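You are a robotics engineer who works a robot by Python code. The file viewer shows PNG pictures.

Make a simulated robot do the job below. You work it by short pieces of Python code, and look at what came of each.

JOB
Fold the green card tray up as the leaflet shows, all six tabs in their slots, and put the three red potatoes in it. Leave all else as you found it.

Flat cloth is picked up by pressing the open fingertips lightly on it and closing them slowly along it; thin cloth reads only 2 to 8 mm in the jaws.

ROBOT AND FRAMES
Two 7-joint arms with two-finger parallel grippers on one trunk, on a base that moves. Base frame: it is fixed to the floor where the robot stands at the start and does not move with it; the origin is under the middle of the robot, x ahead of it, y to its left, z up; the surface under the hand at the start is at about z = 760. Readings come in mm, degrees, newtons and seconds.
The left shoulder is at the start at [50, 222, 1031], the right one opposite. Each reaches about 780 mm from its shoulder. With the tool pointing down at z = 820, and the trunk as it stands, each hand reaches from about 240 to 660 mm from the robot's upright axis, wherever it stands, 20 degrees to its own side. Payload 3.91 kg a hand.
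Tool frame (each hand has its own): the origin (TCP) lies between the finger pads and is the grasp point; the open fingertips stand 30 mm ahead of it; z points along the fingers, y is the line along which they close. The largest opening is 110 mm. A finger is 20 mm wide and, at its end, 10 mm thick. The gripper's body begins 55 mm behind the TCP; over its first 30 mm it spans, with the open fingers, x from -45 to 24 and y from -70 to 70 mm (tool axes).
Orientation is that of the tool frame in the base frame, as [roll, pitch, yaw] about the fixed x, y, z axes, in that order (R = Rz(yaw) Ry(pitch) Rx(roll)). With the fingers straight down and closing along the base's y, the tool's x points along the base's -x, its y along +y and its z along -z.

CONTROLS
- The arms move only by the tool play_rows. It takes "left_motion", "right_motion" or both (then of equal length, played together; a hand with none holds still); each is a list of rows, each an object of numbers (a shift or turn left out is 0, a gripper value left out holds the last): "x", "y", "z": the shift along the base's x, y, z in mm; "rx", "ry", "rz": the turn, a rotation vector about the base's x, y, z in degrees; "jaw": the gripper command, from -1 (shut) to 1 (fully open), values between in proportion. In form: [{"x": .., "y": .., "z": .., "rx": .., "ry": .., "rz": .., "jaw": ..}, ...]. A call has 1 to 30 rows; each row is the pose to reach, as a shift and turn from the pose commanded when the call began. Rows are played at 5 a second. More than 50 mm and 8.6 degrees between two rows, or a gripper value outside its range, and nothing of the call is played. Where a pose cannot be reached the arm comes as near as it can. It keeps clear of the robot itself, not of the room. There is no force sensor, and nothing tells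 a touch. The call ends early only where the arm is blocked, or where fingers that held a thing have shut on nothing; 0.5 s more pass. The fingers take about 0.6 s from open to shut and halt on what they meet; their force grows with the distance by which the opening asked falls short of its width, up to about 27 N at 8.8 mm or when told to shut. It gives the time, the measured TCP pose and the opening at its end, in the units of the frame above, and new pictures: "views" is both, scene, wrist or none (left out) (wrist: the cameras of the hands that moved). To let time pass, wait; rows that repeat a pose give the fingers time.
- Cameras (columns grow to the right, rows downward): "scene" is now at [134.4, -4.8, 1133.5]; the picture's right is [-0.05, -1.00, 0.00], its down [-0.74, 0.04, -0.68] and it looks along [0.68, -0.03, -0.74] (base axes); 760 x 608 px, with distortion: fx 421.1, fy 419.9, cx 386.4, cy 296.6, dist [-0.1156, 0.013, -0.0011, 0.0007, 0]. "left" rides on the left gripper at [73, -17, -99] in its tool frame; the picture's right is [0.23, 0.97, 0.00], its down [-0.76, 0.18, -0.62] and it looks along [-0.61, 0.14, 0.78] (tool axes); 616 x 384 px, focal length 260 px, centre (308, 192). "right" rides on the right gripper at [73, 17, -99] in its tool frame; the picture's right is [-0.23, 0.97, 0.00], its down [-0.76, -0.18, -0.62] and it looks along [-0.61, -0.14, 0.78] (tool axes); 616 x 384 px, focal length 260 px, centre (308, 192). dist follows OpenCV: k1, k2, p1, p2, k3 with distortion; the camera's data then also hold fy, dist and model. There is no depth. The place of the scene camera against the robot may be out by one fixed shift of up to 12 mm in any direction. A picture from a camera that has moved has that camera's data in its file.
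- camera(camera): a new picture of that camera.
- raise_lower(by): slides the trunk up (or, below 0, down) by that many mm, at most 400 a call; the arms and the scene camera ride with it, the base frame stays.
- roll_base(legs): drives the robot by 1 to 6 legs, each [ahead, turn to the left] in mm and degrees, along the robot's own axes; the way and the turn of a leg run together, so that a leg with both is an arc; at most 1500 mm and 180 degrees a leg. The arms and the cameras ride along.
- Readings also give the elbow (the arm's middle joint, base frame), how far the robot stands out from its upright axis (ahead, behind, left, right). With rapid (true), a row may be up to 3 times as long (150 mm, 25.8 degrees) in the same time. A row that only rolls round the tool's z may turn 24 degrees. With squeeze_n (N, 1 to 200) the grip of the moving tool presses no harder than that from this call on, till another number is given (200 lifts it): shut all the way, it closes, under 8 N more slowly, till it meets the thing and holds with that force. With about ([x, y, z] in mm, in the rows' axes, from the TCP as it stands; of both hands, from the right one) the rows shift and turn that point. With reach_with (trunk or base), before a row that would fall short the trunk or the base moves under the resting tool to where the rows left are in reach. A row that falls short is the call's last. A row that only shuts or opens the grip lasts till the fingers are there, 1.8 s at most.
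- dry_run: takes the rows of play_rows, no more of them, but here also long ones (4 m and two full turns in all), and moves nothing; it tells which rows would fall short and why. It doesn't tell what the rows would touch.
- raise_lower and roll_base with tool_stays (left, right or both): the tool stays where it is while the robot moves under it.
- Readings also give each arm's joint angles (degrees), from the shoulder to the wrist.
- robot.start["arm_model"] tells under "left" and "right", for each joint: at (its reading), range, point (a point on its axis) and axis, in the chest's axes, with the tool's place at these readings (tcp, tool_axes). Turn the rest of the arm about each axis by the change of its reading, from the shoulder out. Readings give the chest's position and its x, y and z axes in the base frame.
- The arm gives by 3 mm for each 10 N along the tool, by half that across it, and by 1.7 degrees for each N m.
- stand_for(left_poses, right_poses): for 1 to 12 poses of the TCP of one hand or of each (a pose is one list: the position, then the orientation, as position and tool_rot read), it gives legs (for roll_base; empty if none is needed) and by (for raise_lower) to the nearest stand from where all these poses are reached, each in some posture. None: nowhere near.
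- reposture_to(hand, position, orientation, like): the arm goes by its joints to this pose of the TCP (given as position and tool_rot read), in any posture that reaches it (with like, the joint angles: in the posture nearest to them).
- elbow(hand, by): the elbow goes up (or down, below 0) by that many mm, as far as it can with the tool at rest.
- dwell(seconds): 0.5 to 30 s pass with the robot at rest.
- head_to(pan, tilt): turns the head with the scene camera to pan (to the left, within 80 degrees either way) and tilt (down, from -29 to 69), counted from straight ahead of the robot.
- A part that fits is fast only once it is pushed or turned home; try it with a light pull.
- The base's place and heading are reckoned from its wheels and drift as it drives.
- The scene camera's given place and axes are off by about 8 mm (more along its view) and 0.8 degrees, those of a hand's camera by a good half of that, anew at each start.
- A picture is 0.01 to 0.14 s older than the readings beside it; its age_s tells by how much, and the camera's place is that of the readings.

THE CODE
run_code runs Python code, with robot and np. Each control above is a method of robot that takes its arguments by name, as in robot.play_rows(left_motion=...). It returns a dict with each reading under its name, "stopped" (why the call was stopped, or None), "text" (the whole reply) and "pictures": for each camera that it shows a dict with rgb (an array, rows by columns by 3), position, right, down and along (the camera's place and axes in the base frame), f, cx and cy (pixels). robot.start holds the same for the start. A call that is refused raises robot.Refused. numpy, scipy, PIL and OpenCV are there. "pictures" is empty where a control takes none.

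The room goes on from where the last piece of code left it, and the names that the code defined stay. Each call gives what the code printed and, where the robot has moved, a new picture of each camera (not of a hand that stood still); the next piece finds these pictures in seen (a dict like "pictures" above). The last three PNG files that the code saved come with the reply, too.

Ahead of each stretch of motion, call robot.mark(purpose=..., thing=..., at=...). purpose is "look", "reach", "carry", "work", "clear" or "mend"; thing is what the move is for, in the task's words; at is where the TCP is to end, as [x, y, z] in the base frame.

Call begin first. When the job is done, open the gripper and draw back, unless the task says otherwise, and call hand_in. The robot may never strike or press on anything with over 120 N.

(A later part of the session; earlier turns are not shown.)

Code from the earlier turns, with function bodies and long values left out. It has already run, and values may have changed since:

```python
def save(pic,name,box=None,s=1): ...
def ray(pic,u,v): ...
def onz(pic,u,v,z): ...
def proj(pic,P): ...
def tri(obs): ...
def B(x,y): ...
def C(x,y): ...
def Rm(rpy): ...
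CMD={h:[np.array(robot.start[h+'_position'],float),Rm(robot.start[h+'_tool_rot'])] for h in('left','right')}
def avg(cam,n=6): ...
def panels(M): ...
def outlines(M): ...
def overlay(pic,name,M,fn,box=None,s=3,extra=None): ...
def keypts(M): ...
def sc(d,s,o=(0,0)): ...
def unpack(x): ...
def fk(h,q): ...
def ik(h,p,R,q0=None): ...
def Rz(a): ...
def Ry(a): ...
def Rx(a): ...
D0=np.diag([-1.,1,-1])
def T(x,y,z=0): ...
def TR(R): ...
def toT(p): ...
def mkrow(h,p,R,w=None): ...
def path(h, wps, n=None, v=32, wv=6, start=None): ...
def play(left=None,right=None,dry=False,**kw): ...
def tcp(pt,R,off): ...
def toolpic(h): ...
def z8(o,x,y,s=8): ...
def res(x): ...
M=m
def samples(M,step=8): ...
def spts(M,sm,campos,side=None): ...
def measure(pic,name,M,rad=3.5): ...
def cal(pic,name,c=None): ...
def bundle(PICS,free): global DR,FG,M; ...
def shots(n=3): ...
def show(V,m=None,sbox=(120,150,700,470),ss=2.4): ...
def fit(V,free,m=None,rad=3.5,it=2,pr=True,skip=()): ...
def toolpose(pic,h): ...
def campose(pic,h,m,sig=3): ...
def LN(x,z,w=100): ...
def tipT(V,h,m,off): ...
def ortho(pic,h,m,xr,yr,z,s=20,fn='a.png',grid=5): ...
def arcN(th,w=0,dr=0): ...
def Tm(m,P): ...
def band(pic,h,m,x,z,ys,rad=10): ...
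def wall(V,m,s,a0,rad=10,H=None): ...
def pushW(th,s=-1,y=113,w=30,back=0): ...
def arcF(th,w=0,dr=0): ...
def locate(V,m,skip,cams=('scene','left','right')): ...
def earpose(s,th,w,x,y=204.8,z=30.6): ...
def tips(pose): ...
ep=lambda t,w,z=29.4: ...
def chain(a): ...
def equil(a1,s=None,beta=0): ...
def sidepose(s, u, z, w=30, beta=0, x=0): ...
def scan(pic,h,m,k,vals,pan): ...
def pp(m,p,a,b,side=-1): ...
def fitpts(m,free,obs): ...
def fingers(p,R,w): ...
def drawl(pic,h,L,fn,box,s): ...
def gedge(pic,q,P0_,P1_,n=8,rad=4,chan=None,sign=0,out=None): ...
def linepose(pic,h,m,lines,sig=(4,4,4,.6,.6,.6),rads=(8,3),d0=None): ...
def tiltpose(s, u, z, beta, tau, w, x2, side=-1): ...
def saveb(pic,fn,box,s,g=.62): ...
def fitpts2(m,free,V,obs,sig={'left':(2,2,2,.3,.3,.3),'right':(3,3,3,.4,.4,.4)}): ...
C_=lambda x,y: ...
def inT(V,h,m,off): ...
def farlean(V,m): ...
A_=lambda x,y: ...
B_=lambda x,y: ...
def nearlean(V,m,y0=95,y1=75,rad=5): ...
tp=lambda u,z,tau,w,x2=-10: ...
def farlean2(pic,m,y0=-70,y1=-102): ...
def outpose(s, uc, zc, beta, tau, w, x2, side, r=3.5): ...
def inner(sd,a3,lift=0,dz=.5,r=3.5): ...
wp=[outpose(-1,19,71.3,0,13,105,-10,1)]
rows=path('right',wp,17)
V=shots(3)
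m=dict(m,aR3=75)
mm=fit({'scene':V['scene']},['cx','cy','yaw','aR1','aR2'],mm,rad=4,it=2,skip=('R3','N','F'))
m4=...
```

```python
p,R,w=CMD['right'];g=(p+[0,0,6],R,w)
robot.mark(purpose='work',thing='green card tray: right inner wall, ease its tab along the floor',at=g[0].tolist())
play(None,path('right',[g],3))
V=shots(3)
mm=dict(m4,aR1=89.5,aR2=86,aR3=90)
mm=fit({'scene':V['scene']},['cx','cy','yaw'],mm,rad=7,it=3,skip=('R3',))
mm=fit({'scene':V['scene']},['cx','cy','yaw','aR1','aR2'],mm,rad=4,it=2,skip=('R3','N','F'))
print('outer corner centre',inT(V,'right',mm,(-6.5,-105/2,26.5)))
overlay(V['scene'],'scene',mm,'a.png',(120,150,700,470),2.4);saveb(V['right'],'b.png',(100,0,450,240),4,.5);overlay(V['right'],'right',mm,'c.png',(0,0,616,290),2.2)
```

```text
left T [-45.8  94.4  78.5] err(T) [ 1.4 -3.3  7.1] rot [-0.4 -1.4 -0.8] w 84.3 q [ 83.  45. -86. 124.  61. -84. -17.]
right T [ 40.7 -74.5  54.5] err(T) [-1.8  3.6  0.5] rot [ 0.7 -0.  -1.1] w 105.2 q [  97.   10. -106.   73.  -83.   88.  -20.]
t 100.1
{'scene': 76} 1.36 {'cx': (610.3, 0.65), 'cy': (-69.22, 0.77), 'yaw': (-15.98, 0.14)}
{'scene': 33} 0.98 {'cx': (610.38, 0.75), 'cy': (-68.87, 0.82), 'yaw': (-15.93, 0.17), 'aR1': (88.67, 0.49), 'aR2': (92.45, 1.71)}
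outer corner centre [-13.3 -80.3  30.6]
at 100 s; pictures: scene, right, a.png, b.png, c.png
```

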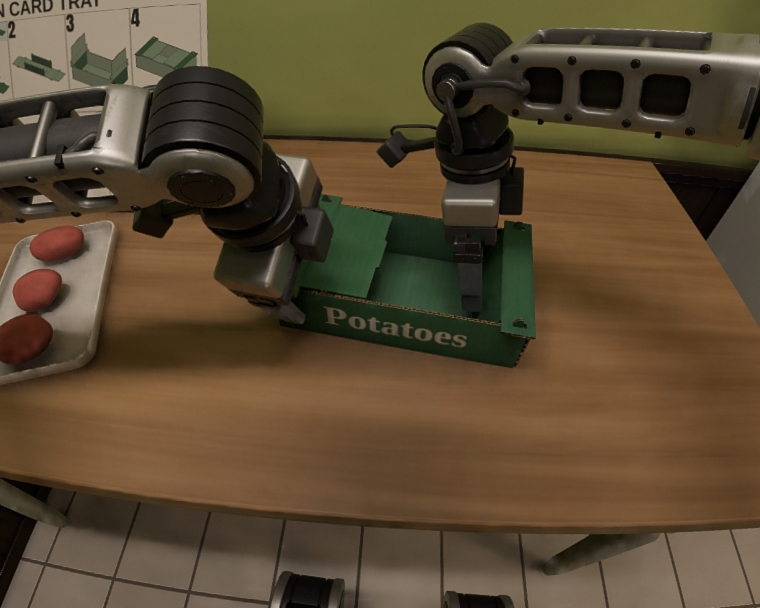

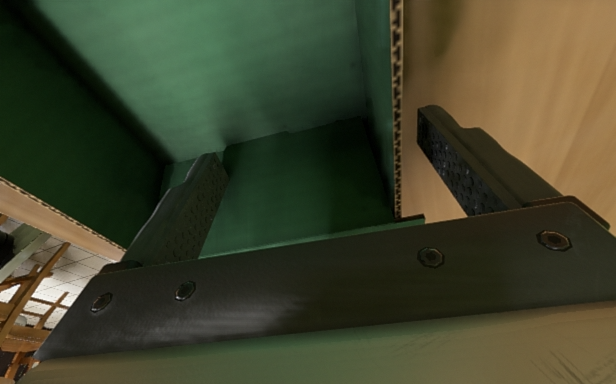

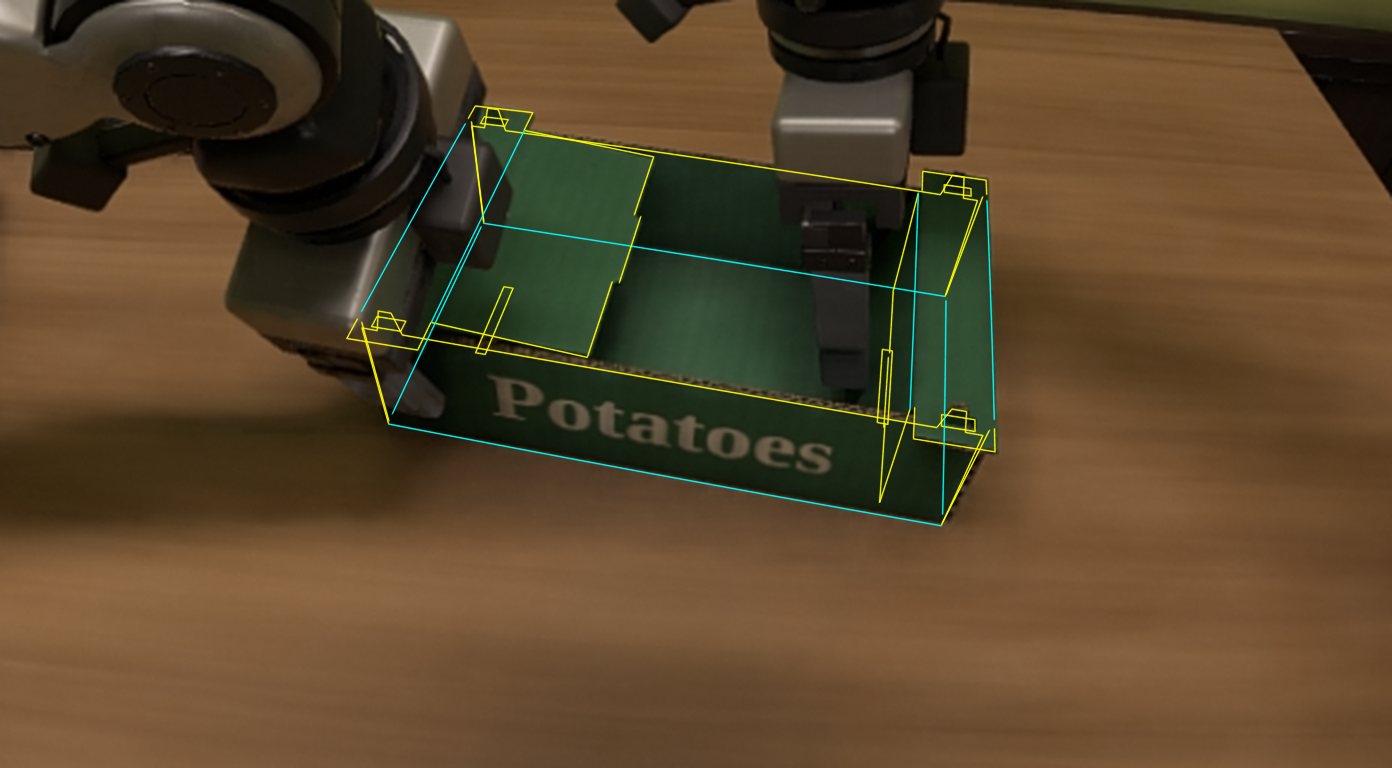

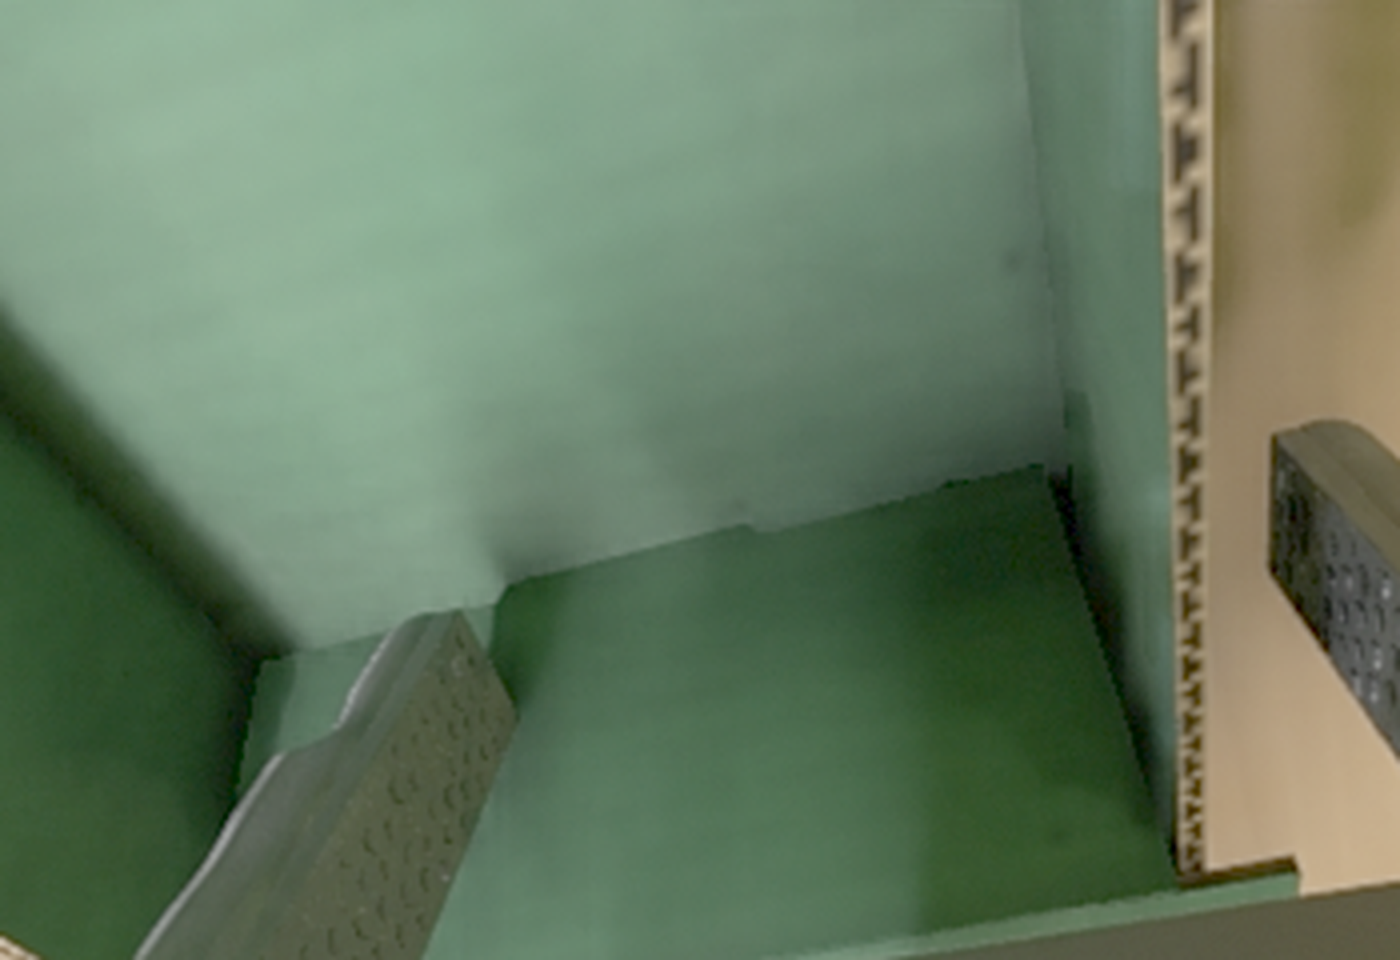

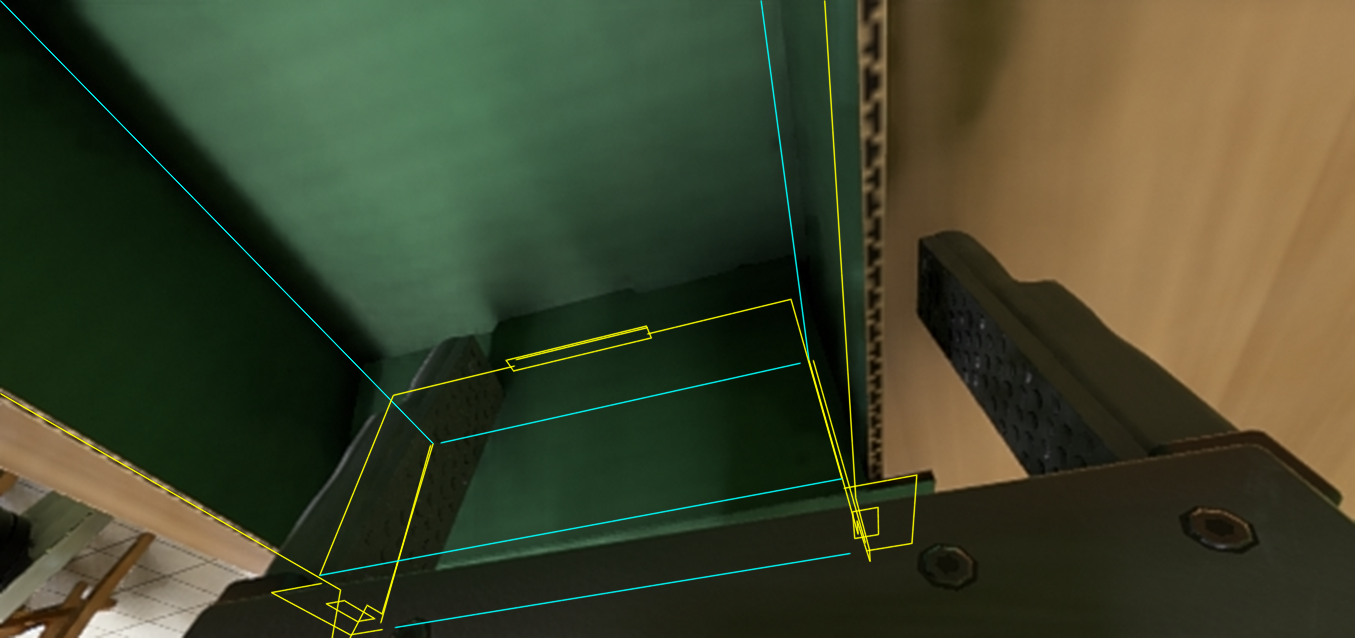

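```python
R8=avg('right',6)
R8g=dict(R8,rgb=255*(R8['rgb']/255.)**.5)
RL3=[((68.55,-30,63.9),(68.55,-88,63.9),5,(1,0,0),(1,0,0)),((68.55,-20,1.45),(68.55,-60,1.45),4,(0,-1,0),(1,0,0)),((-68.55,-25,63.9),(-68.55,-85,63.9),5,(1,0,0),(0,0,1)),((-68.55,-10,1.45),(-68.55,-70,1.45),5,(0,-1,0),(-1,0,0)),((72,-96.5,67.05),(79,-96.5,67.05),2,(0,1,0),(0,-1,0))]
linepose(R8g,'right',mm,RL3,sig=(3,3,3,.4,.4,.4),rads=(12,4,2))
R8['d']=R8g['d'];W={'right':R8}
print('outer corner centre',inT(W,'right',mm,(-6.5,-105/2,26.5)))
q=cal(R8,'right')
for uv in[(286.5,131.3),(228,145.5)]:
    print('tab tip',(onz(q,*uv,mm['cz']+1.8)-[mm['cx'],mm['cy'],0])@Rz(mm['yaw']))
overlay(dict(R8g),'right',dict(mm,aR1=88.5,aR2=91,aR3=75),'c.png',(0,0,616,290),2.2)
S8=avg('scene',8);saveb(S8,'a.png',(470,280,560,380),10,.5);saveb(S8,'b.png',(480,205,550,255),14,.5)
```

```text
right d [-2.05, 1.38, 1.9, 0.55, -0.18, -0.67] res 1.37
outer corner centre [-16.2 -81.1  29.7]
tab tip [ 20.  -78.4 761.2]
tab tip [-19.  -78.2 761.2]
at 100 s; pictures: c.png, a.png, b.png
```

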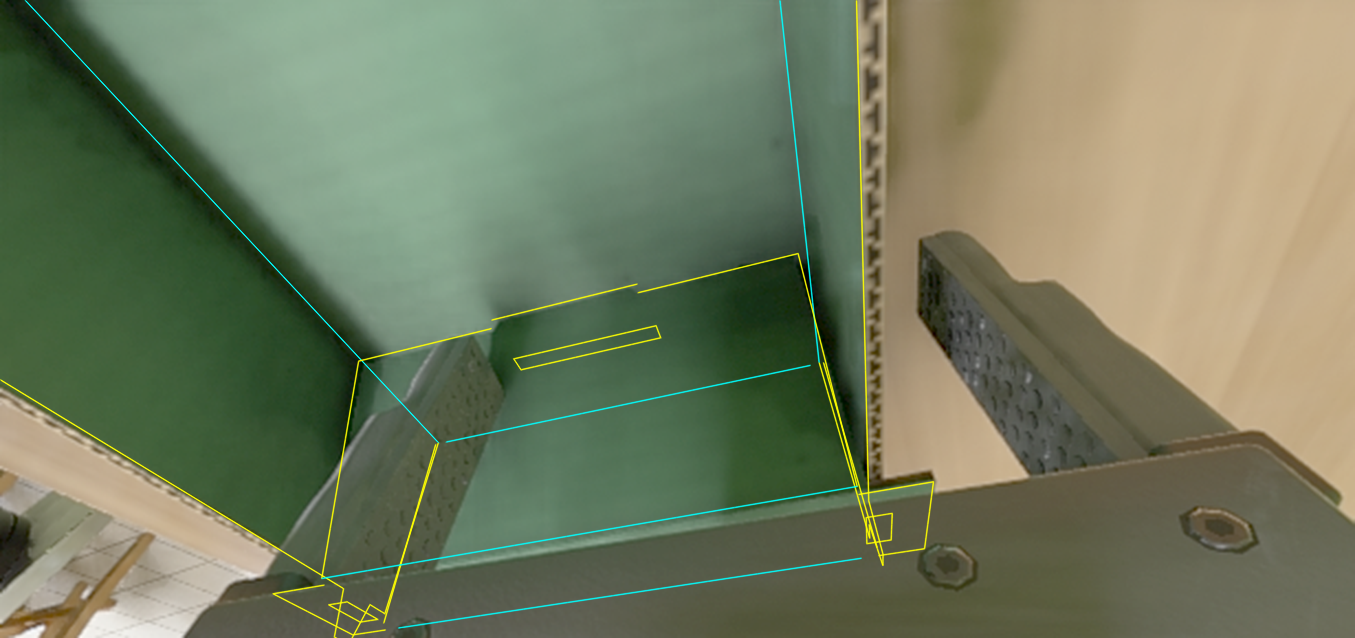

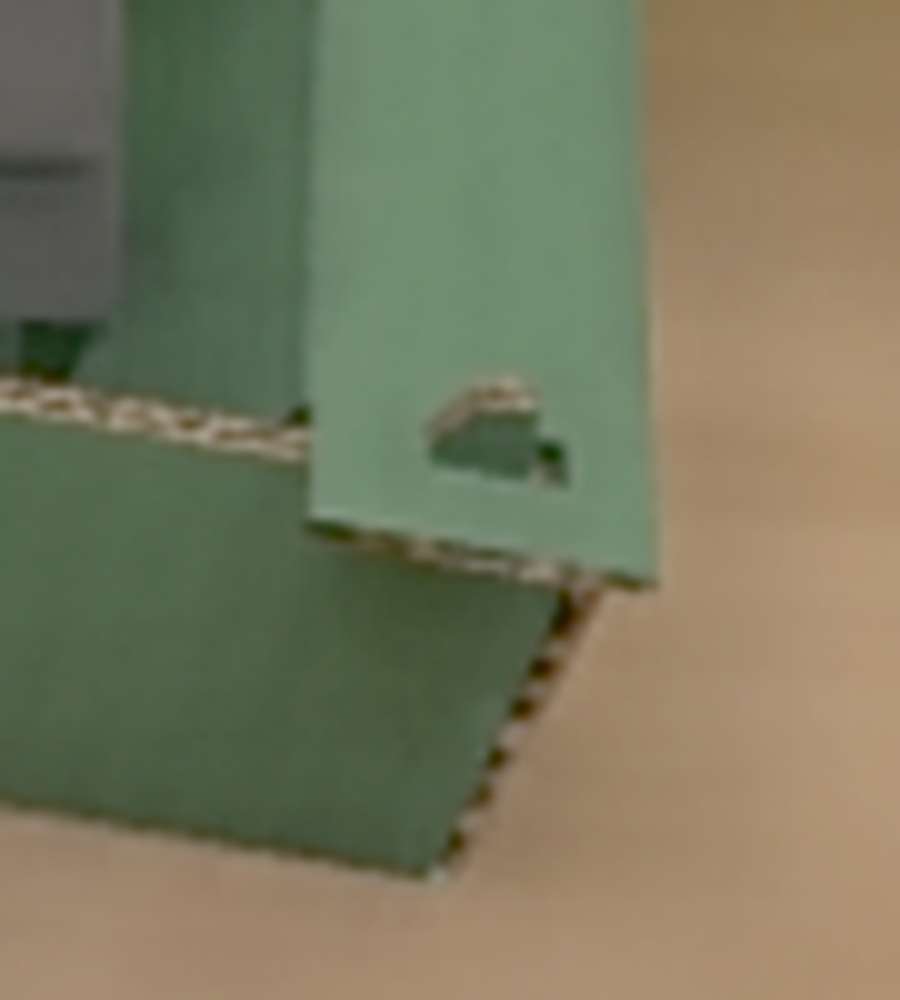

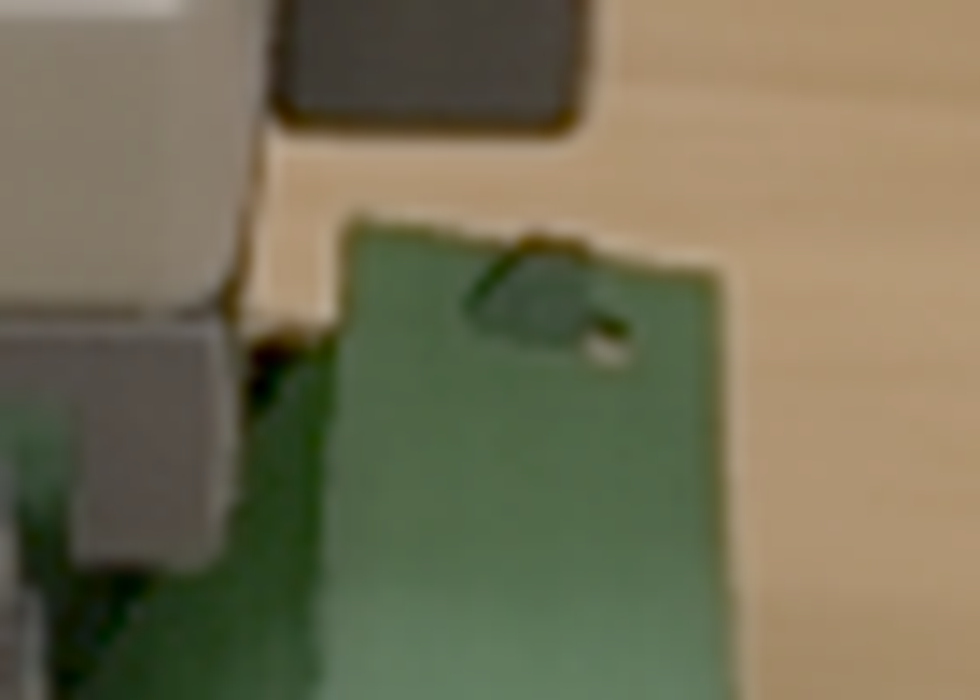

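```python
m=dict(mm,aR1=89,aR2=90,aR3=76)
for k in('cx','cy','yaw'): M[k]=m[k]
op=lambda u,z,be=-10,x2=2:outpose(-1,u,z,be,0,105,x2,1)
wp=[op(49,29,-12,-13),op(53.5,16,-11,-3),op(53.5,9.6),op(50,9.2),op(43,9.4)]
robot.mark(purpose='mend',thing='green card tray: right inner wall, push at its bottom edge',at=wp[-1][0].tolist())
play(None,path('right',wp,9))
def rlook(m,a3):
    V=shots(3)
    m=fit({'scene':V['scene']},['cx','cy','yaw'],m,rad=7,it=3,skip=('R3',),pr=False)
    m=fit({'scene':V['scene']},['cx','cy','yaw','aR1','aR2'],m,rad=4,it=2,skip=('R3','N','F'))
    print('outer corner centre',inT(V,'right',m,(-6.5,-105/2,26.5)));m['aR3']=a3
    overlay(V['scene'],'scene',m,'a.png',(240,170,580,390),4);saveb(V['right'],'b.png',(100,0,450,240),4,.5);overlay(V['right'],'right',m,'c.png',(0,0,616,290),2.2)
    return V,m
V,m=rlook(m,82)
```

```text
left T [-46.5  99.9  78.5] err(T) [ 1.3 -3.1  7.1] rot [-0.4 -1.4 -0.8] w 84.3 q [ 83.  45. -86. 124.  61. -84. -17.]
right T [ 54.  -68.9  35.3] err(T) [-0.5  2.1  0.9] rot [ 0.5  0.1 -0.8] w 105.1 q [  94.    9. -106.   68.  -85.   86.  -24.]
t 102.2
{'scene': 31} 0.91 {'cx': (610.66, 0.74), 'cy': (-67.99, 0.84), 'yaw': (-15.57, 0.16), 'aR1': (87.39, 0.42), 'aR2': (98.96, 2.85)}
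outer corner centre [  2.2 -78.3  10.6]
at 102 s; pictures: scene, right, a.png, b.png, c.png
```

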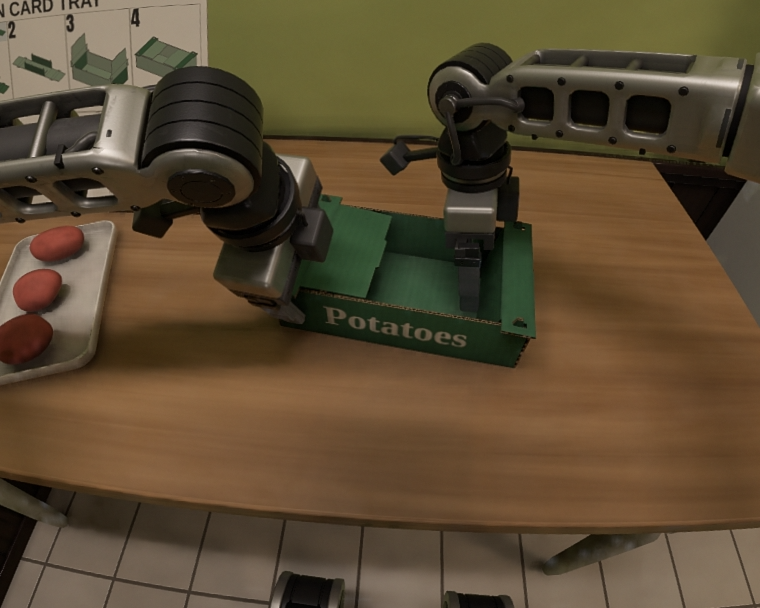

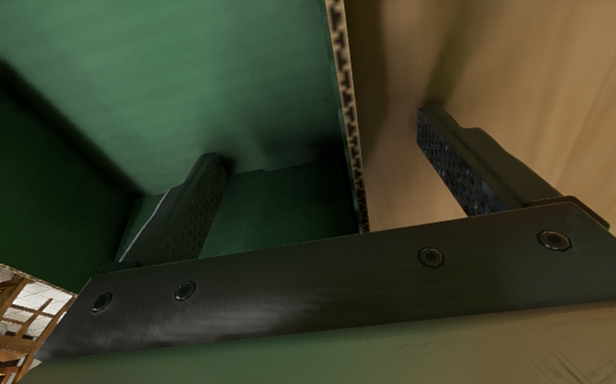

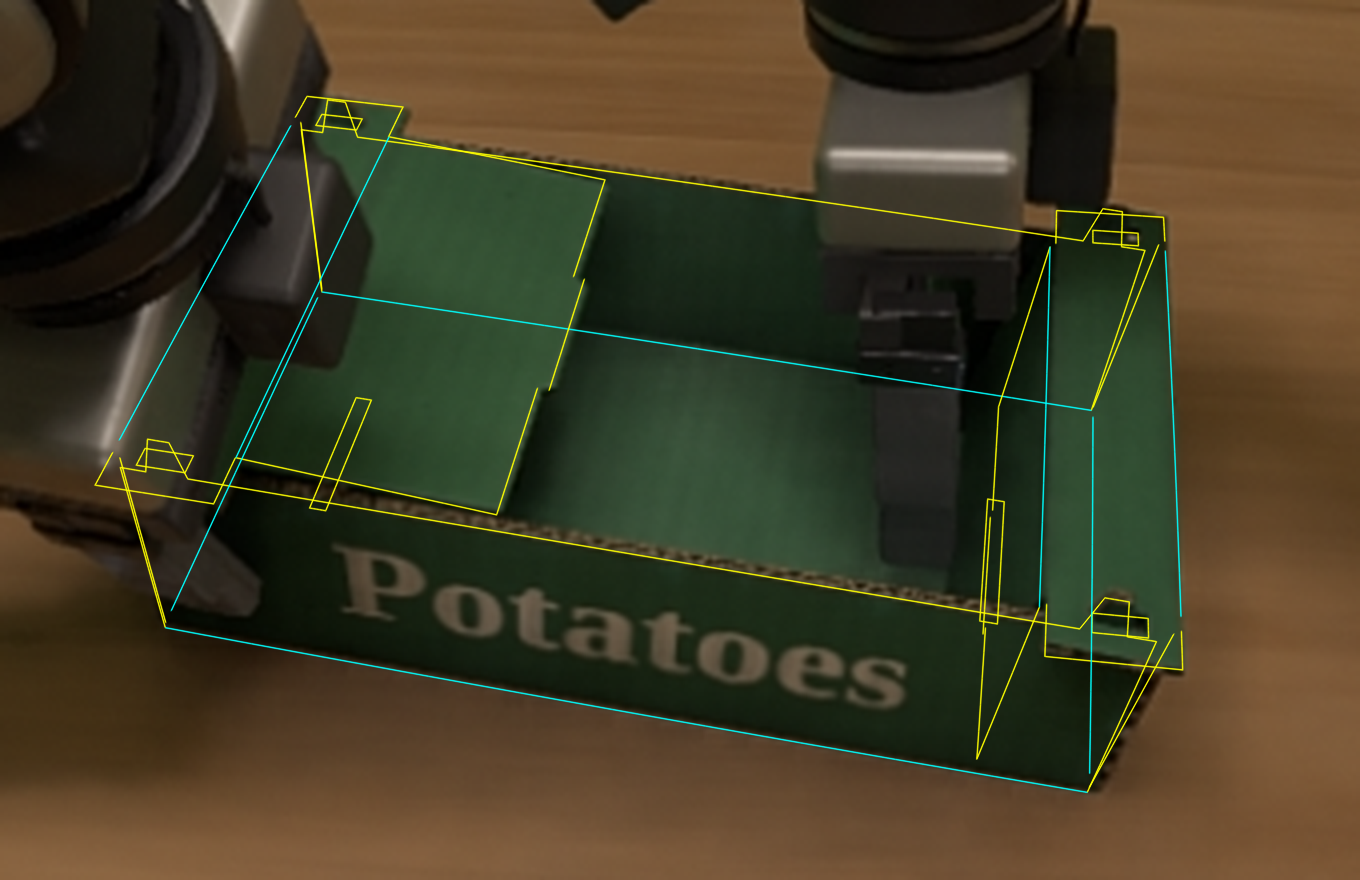

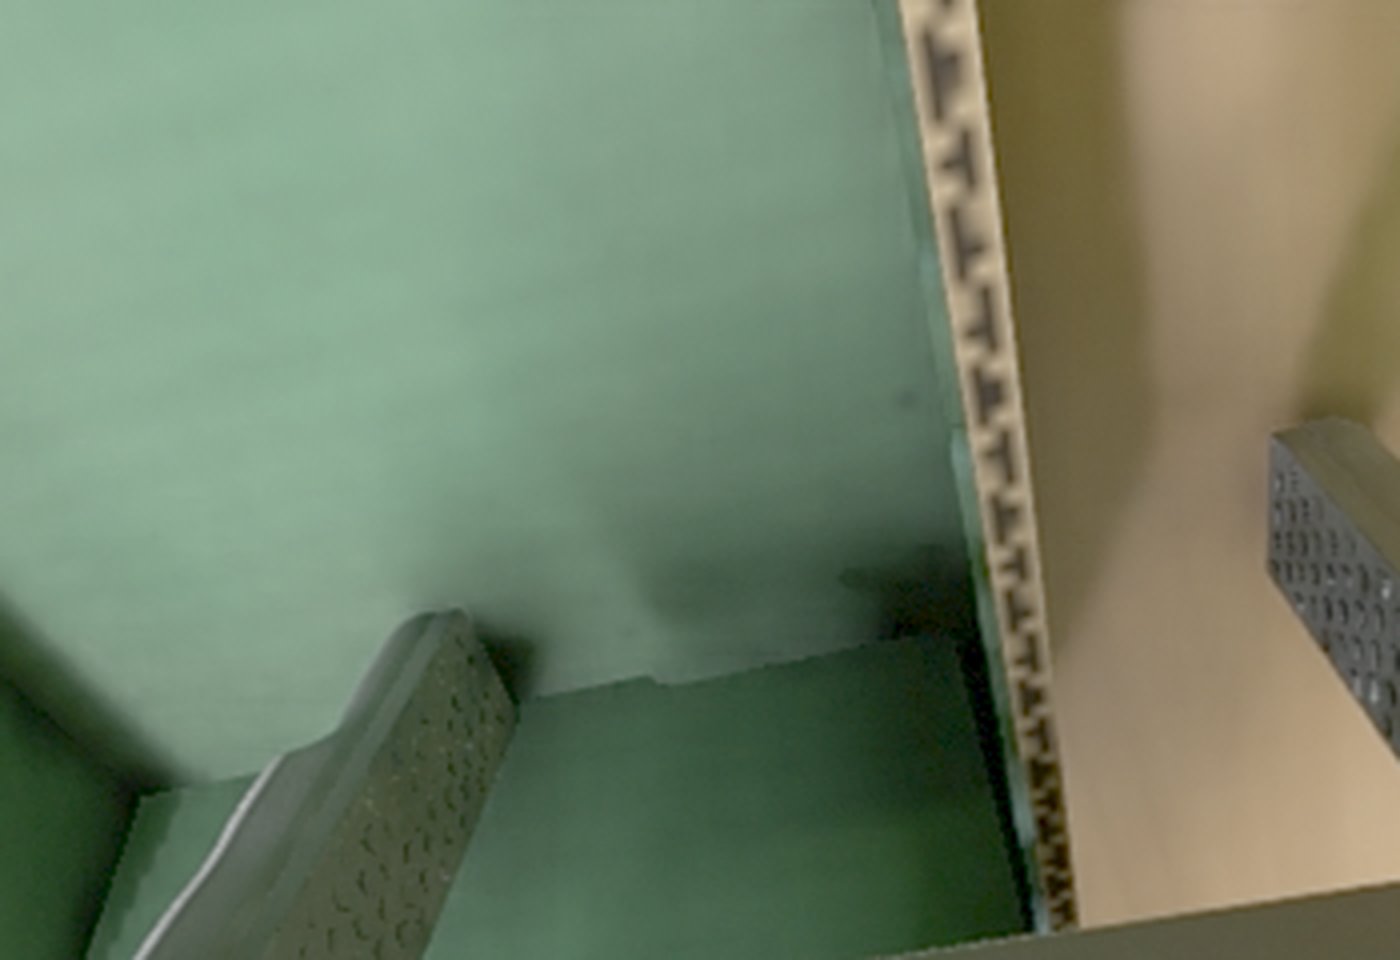

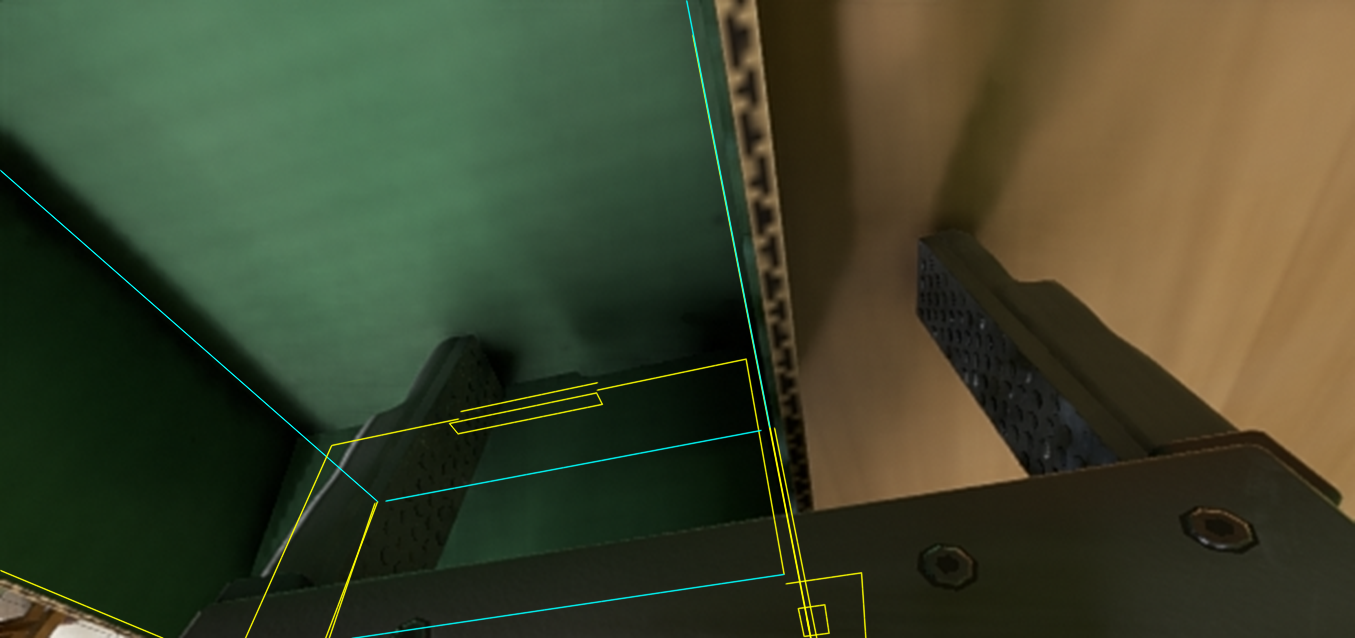

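```python
def onT(pic,h,uv,z,m): return ((onz(cal(pic,h),*uv,m['cz']+z)-[m['cx'],m['cy'],0])@Rz(m['yaw']))[:2]
print('before: spot',onT(R8,'right',(353.5,65.5),1.45,m),'tab',onT(R8,'right',(286.5,131.3),1.8,m))
print('now: spot',onT(V['right'],'right',(326.5,99.6),1.45,m),'tab',onT(V['right'],'right',(262.5,168.8),1.8,m))
wp=[op(35,10)]
robot.mark(purpose='work',thing='green card tray: right inner wall, tab into the floor slot',at=wp[-1][0].tolist())
play(None,path('right',wp,5))
V,m=rlook(m,82)
```

```text
before: spot [ 64.3 -51.8] tab [ 19.5 -79.4]
now: spot [ 66.4 -50.4] tab [ 21.  -83.7]
left T [-46.4  99.9  78.5] err(T) [ 1.4 -3.1  7.1] rot [-0.4 -1.4 -0.7] w 84.3 q [ 83.  45. -86. 124.  61. -84. -17.]
right T [ 54.9 -78.6  34.3] err(T) [ 0.4  0.4 -0.7] rot [ 0.2 -0.1 -0.6] w 105.1 q [  94.   10. -106.   70.  -85.   86.  -25.]
t 103.4
{'scene': 30} 0.93 {'cx': (610.48, 0.76), 'cy': (-68.05, 0.84), 'yaw': (-15.65, 0.18), 'aR1': (88.11, 0.52), 'aR2': (81.78, 2.99)}
outer corner centre [  3.2 -88.2  10.4]
at 103 s; pictures: scene, right, a.png, b.png, c.png
```

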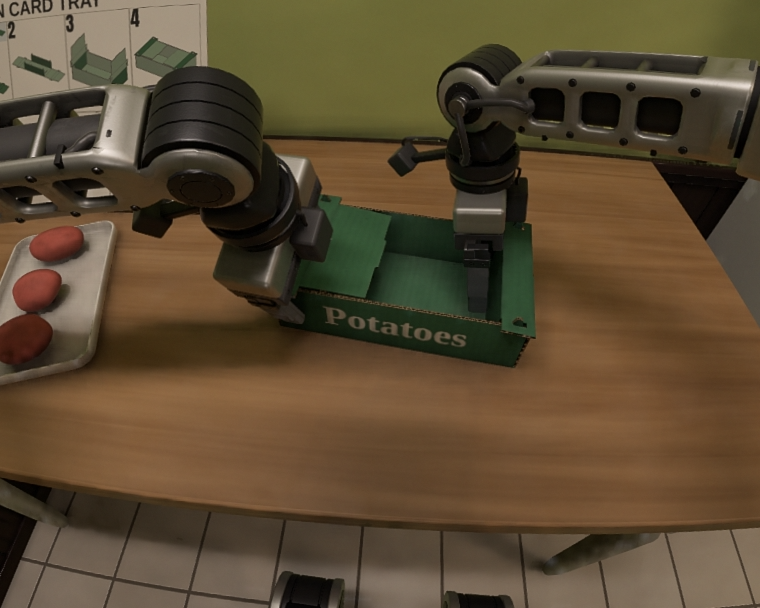

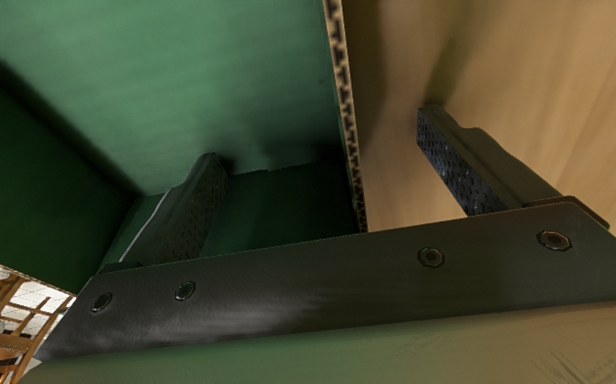

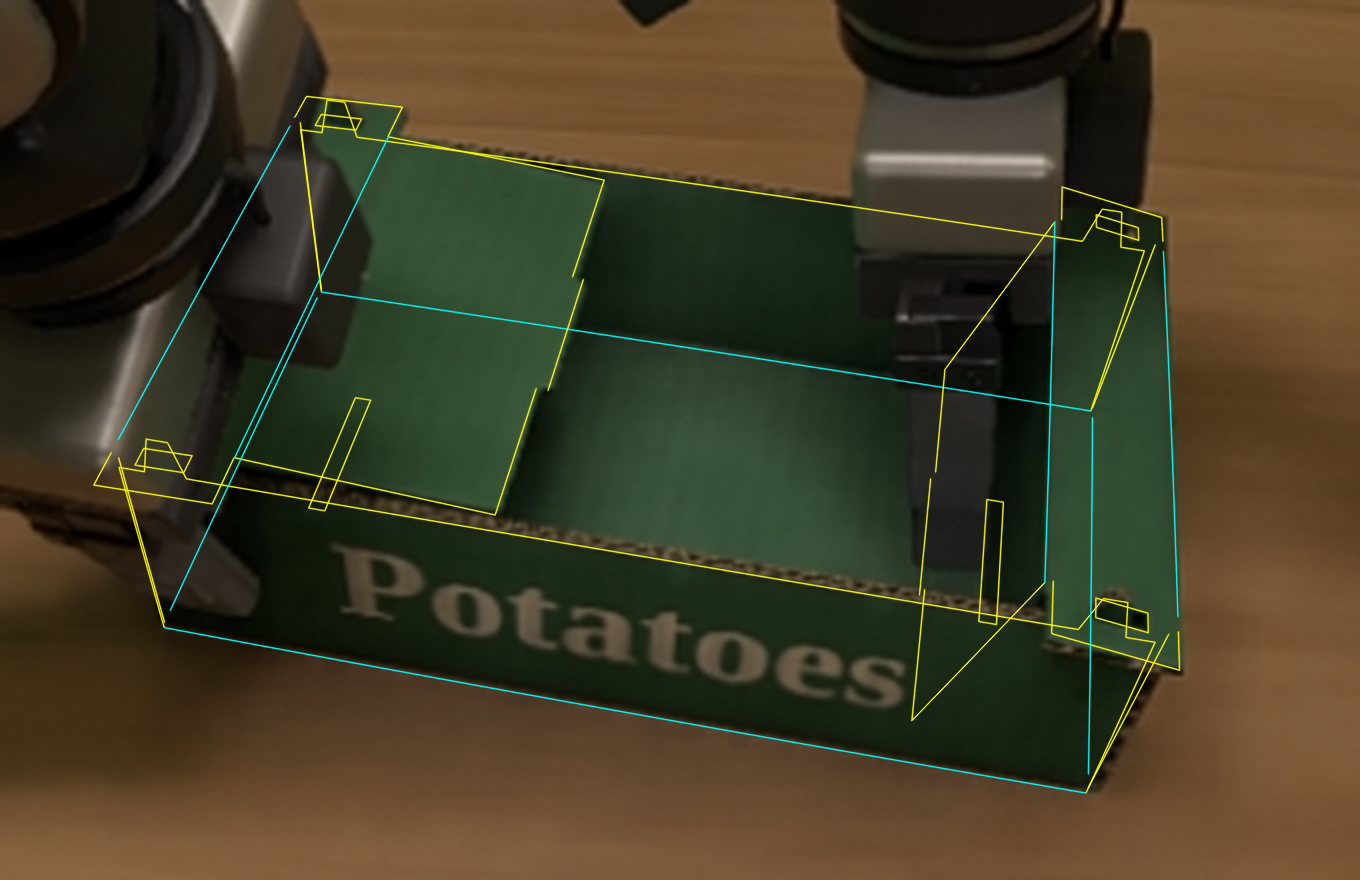

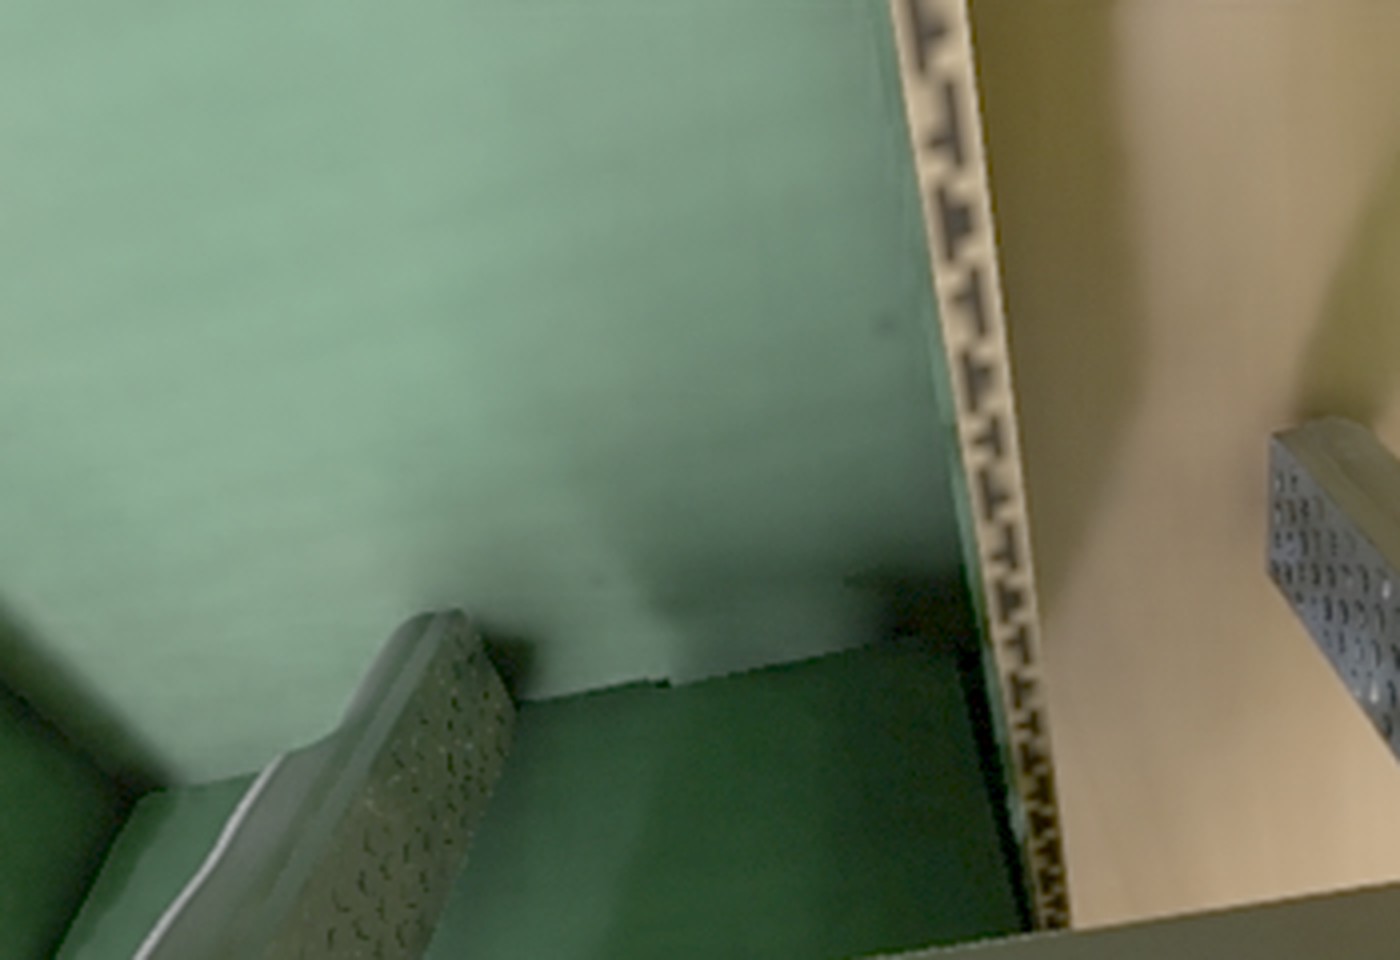

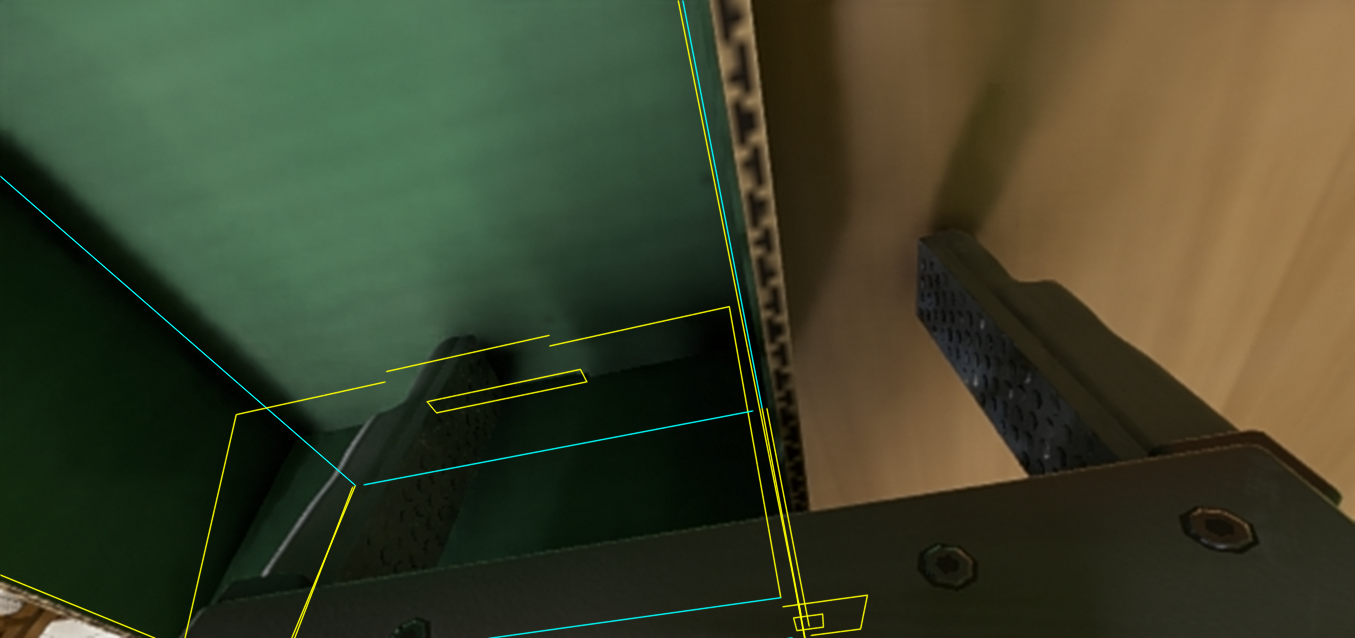

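```python
R8=avg('right',8);saveb(R8,'a.png',(220,150,300,195),16,.45)
wp=[op(33.2,9.4),op(32.8,8.0)]
robot.mark(purpose='work',thing='green card tray: right inner wall, tab into the floor slot',at=wp[-1][0].tolist())
play(None,wp)
R9=avg('right',8);saveb(R9,'b.png',(220,150,300,195),16,.45)
S8=avg('scene',8);saveb(S8,'c.png',(440,270,560,380),9,.5)
```

```text
left T [-46.5  99.9  78.5] err(T) [ 1.3 -3.1  7.1] rot [-0.4 -1.4 -0.7] w 84.3 q [ 83.  45. -86. 124.  61. -84. -17.]
right T [ 54.5 -81.6  33.5] err(T) [ 0.  -0.4  0.5] rot [ 0.1 -0.1 -0.5] w 105.1 q [  94.   10. -107.   70.  -85.   86.  -25.]
t 104.1
at 104 s; pictures: scene, a.png, b.png, c.png
```

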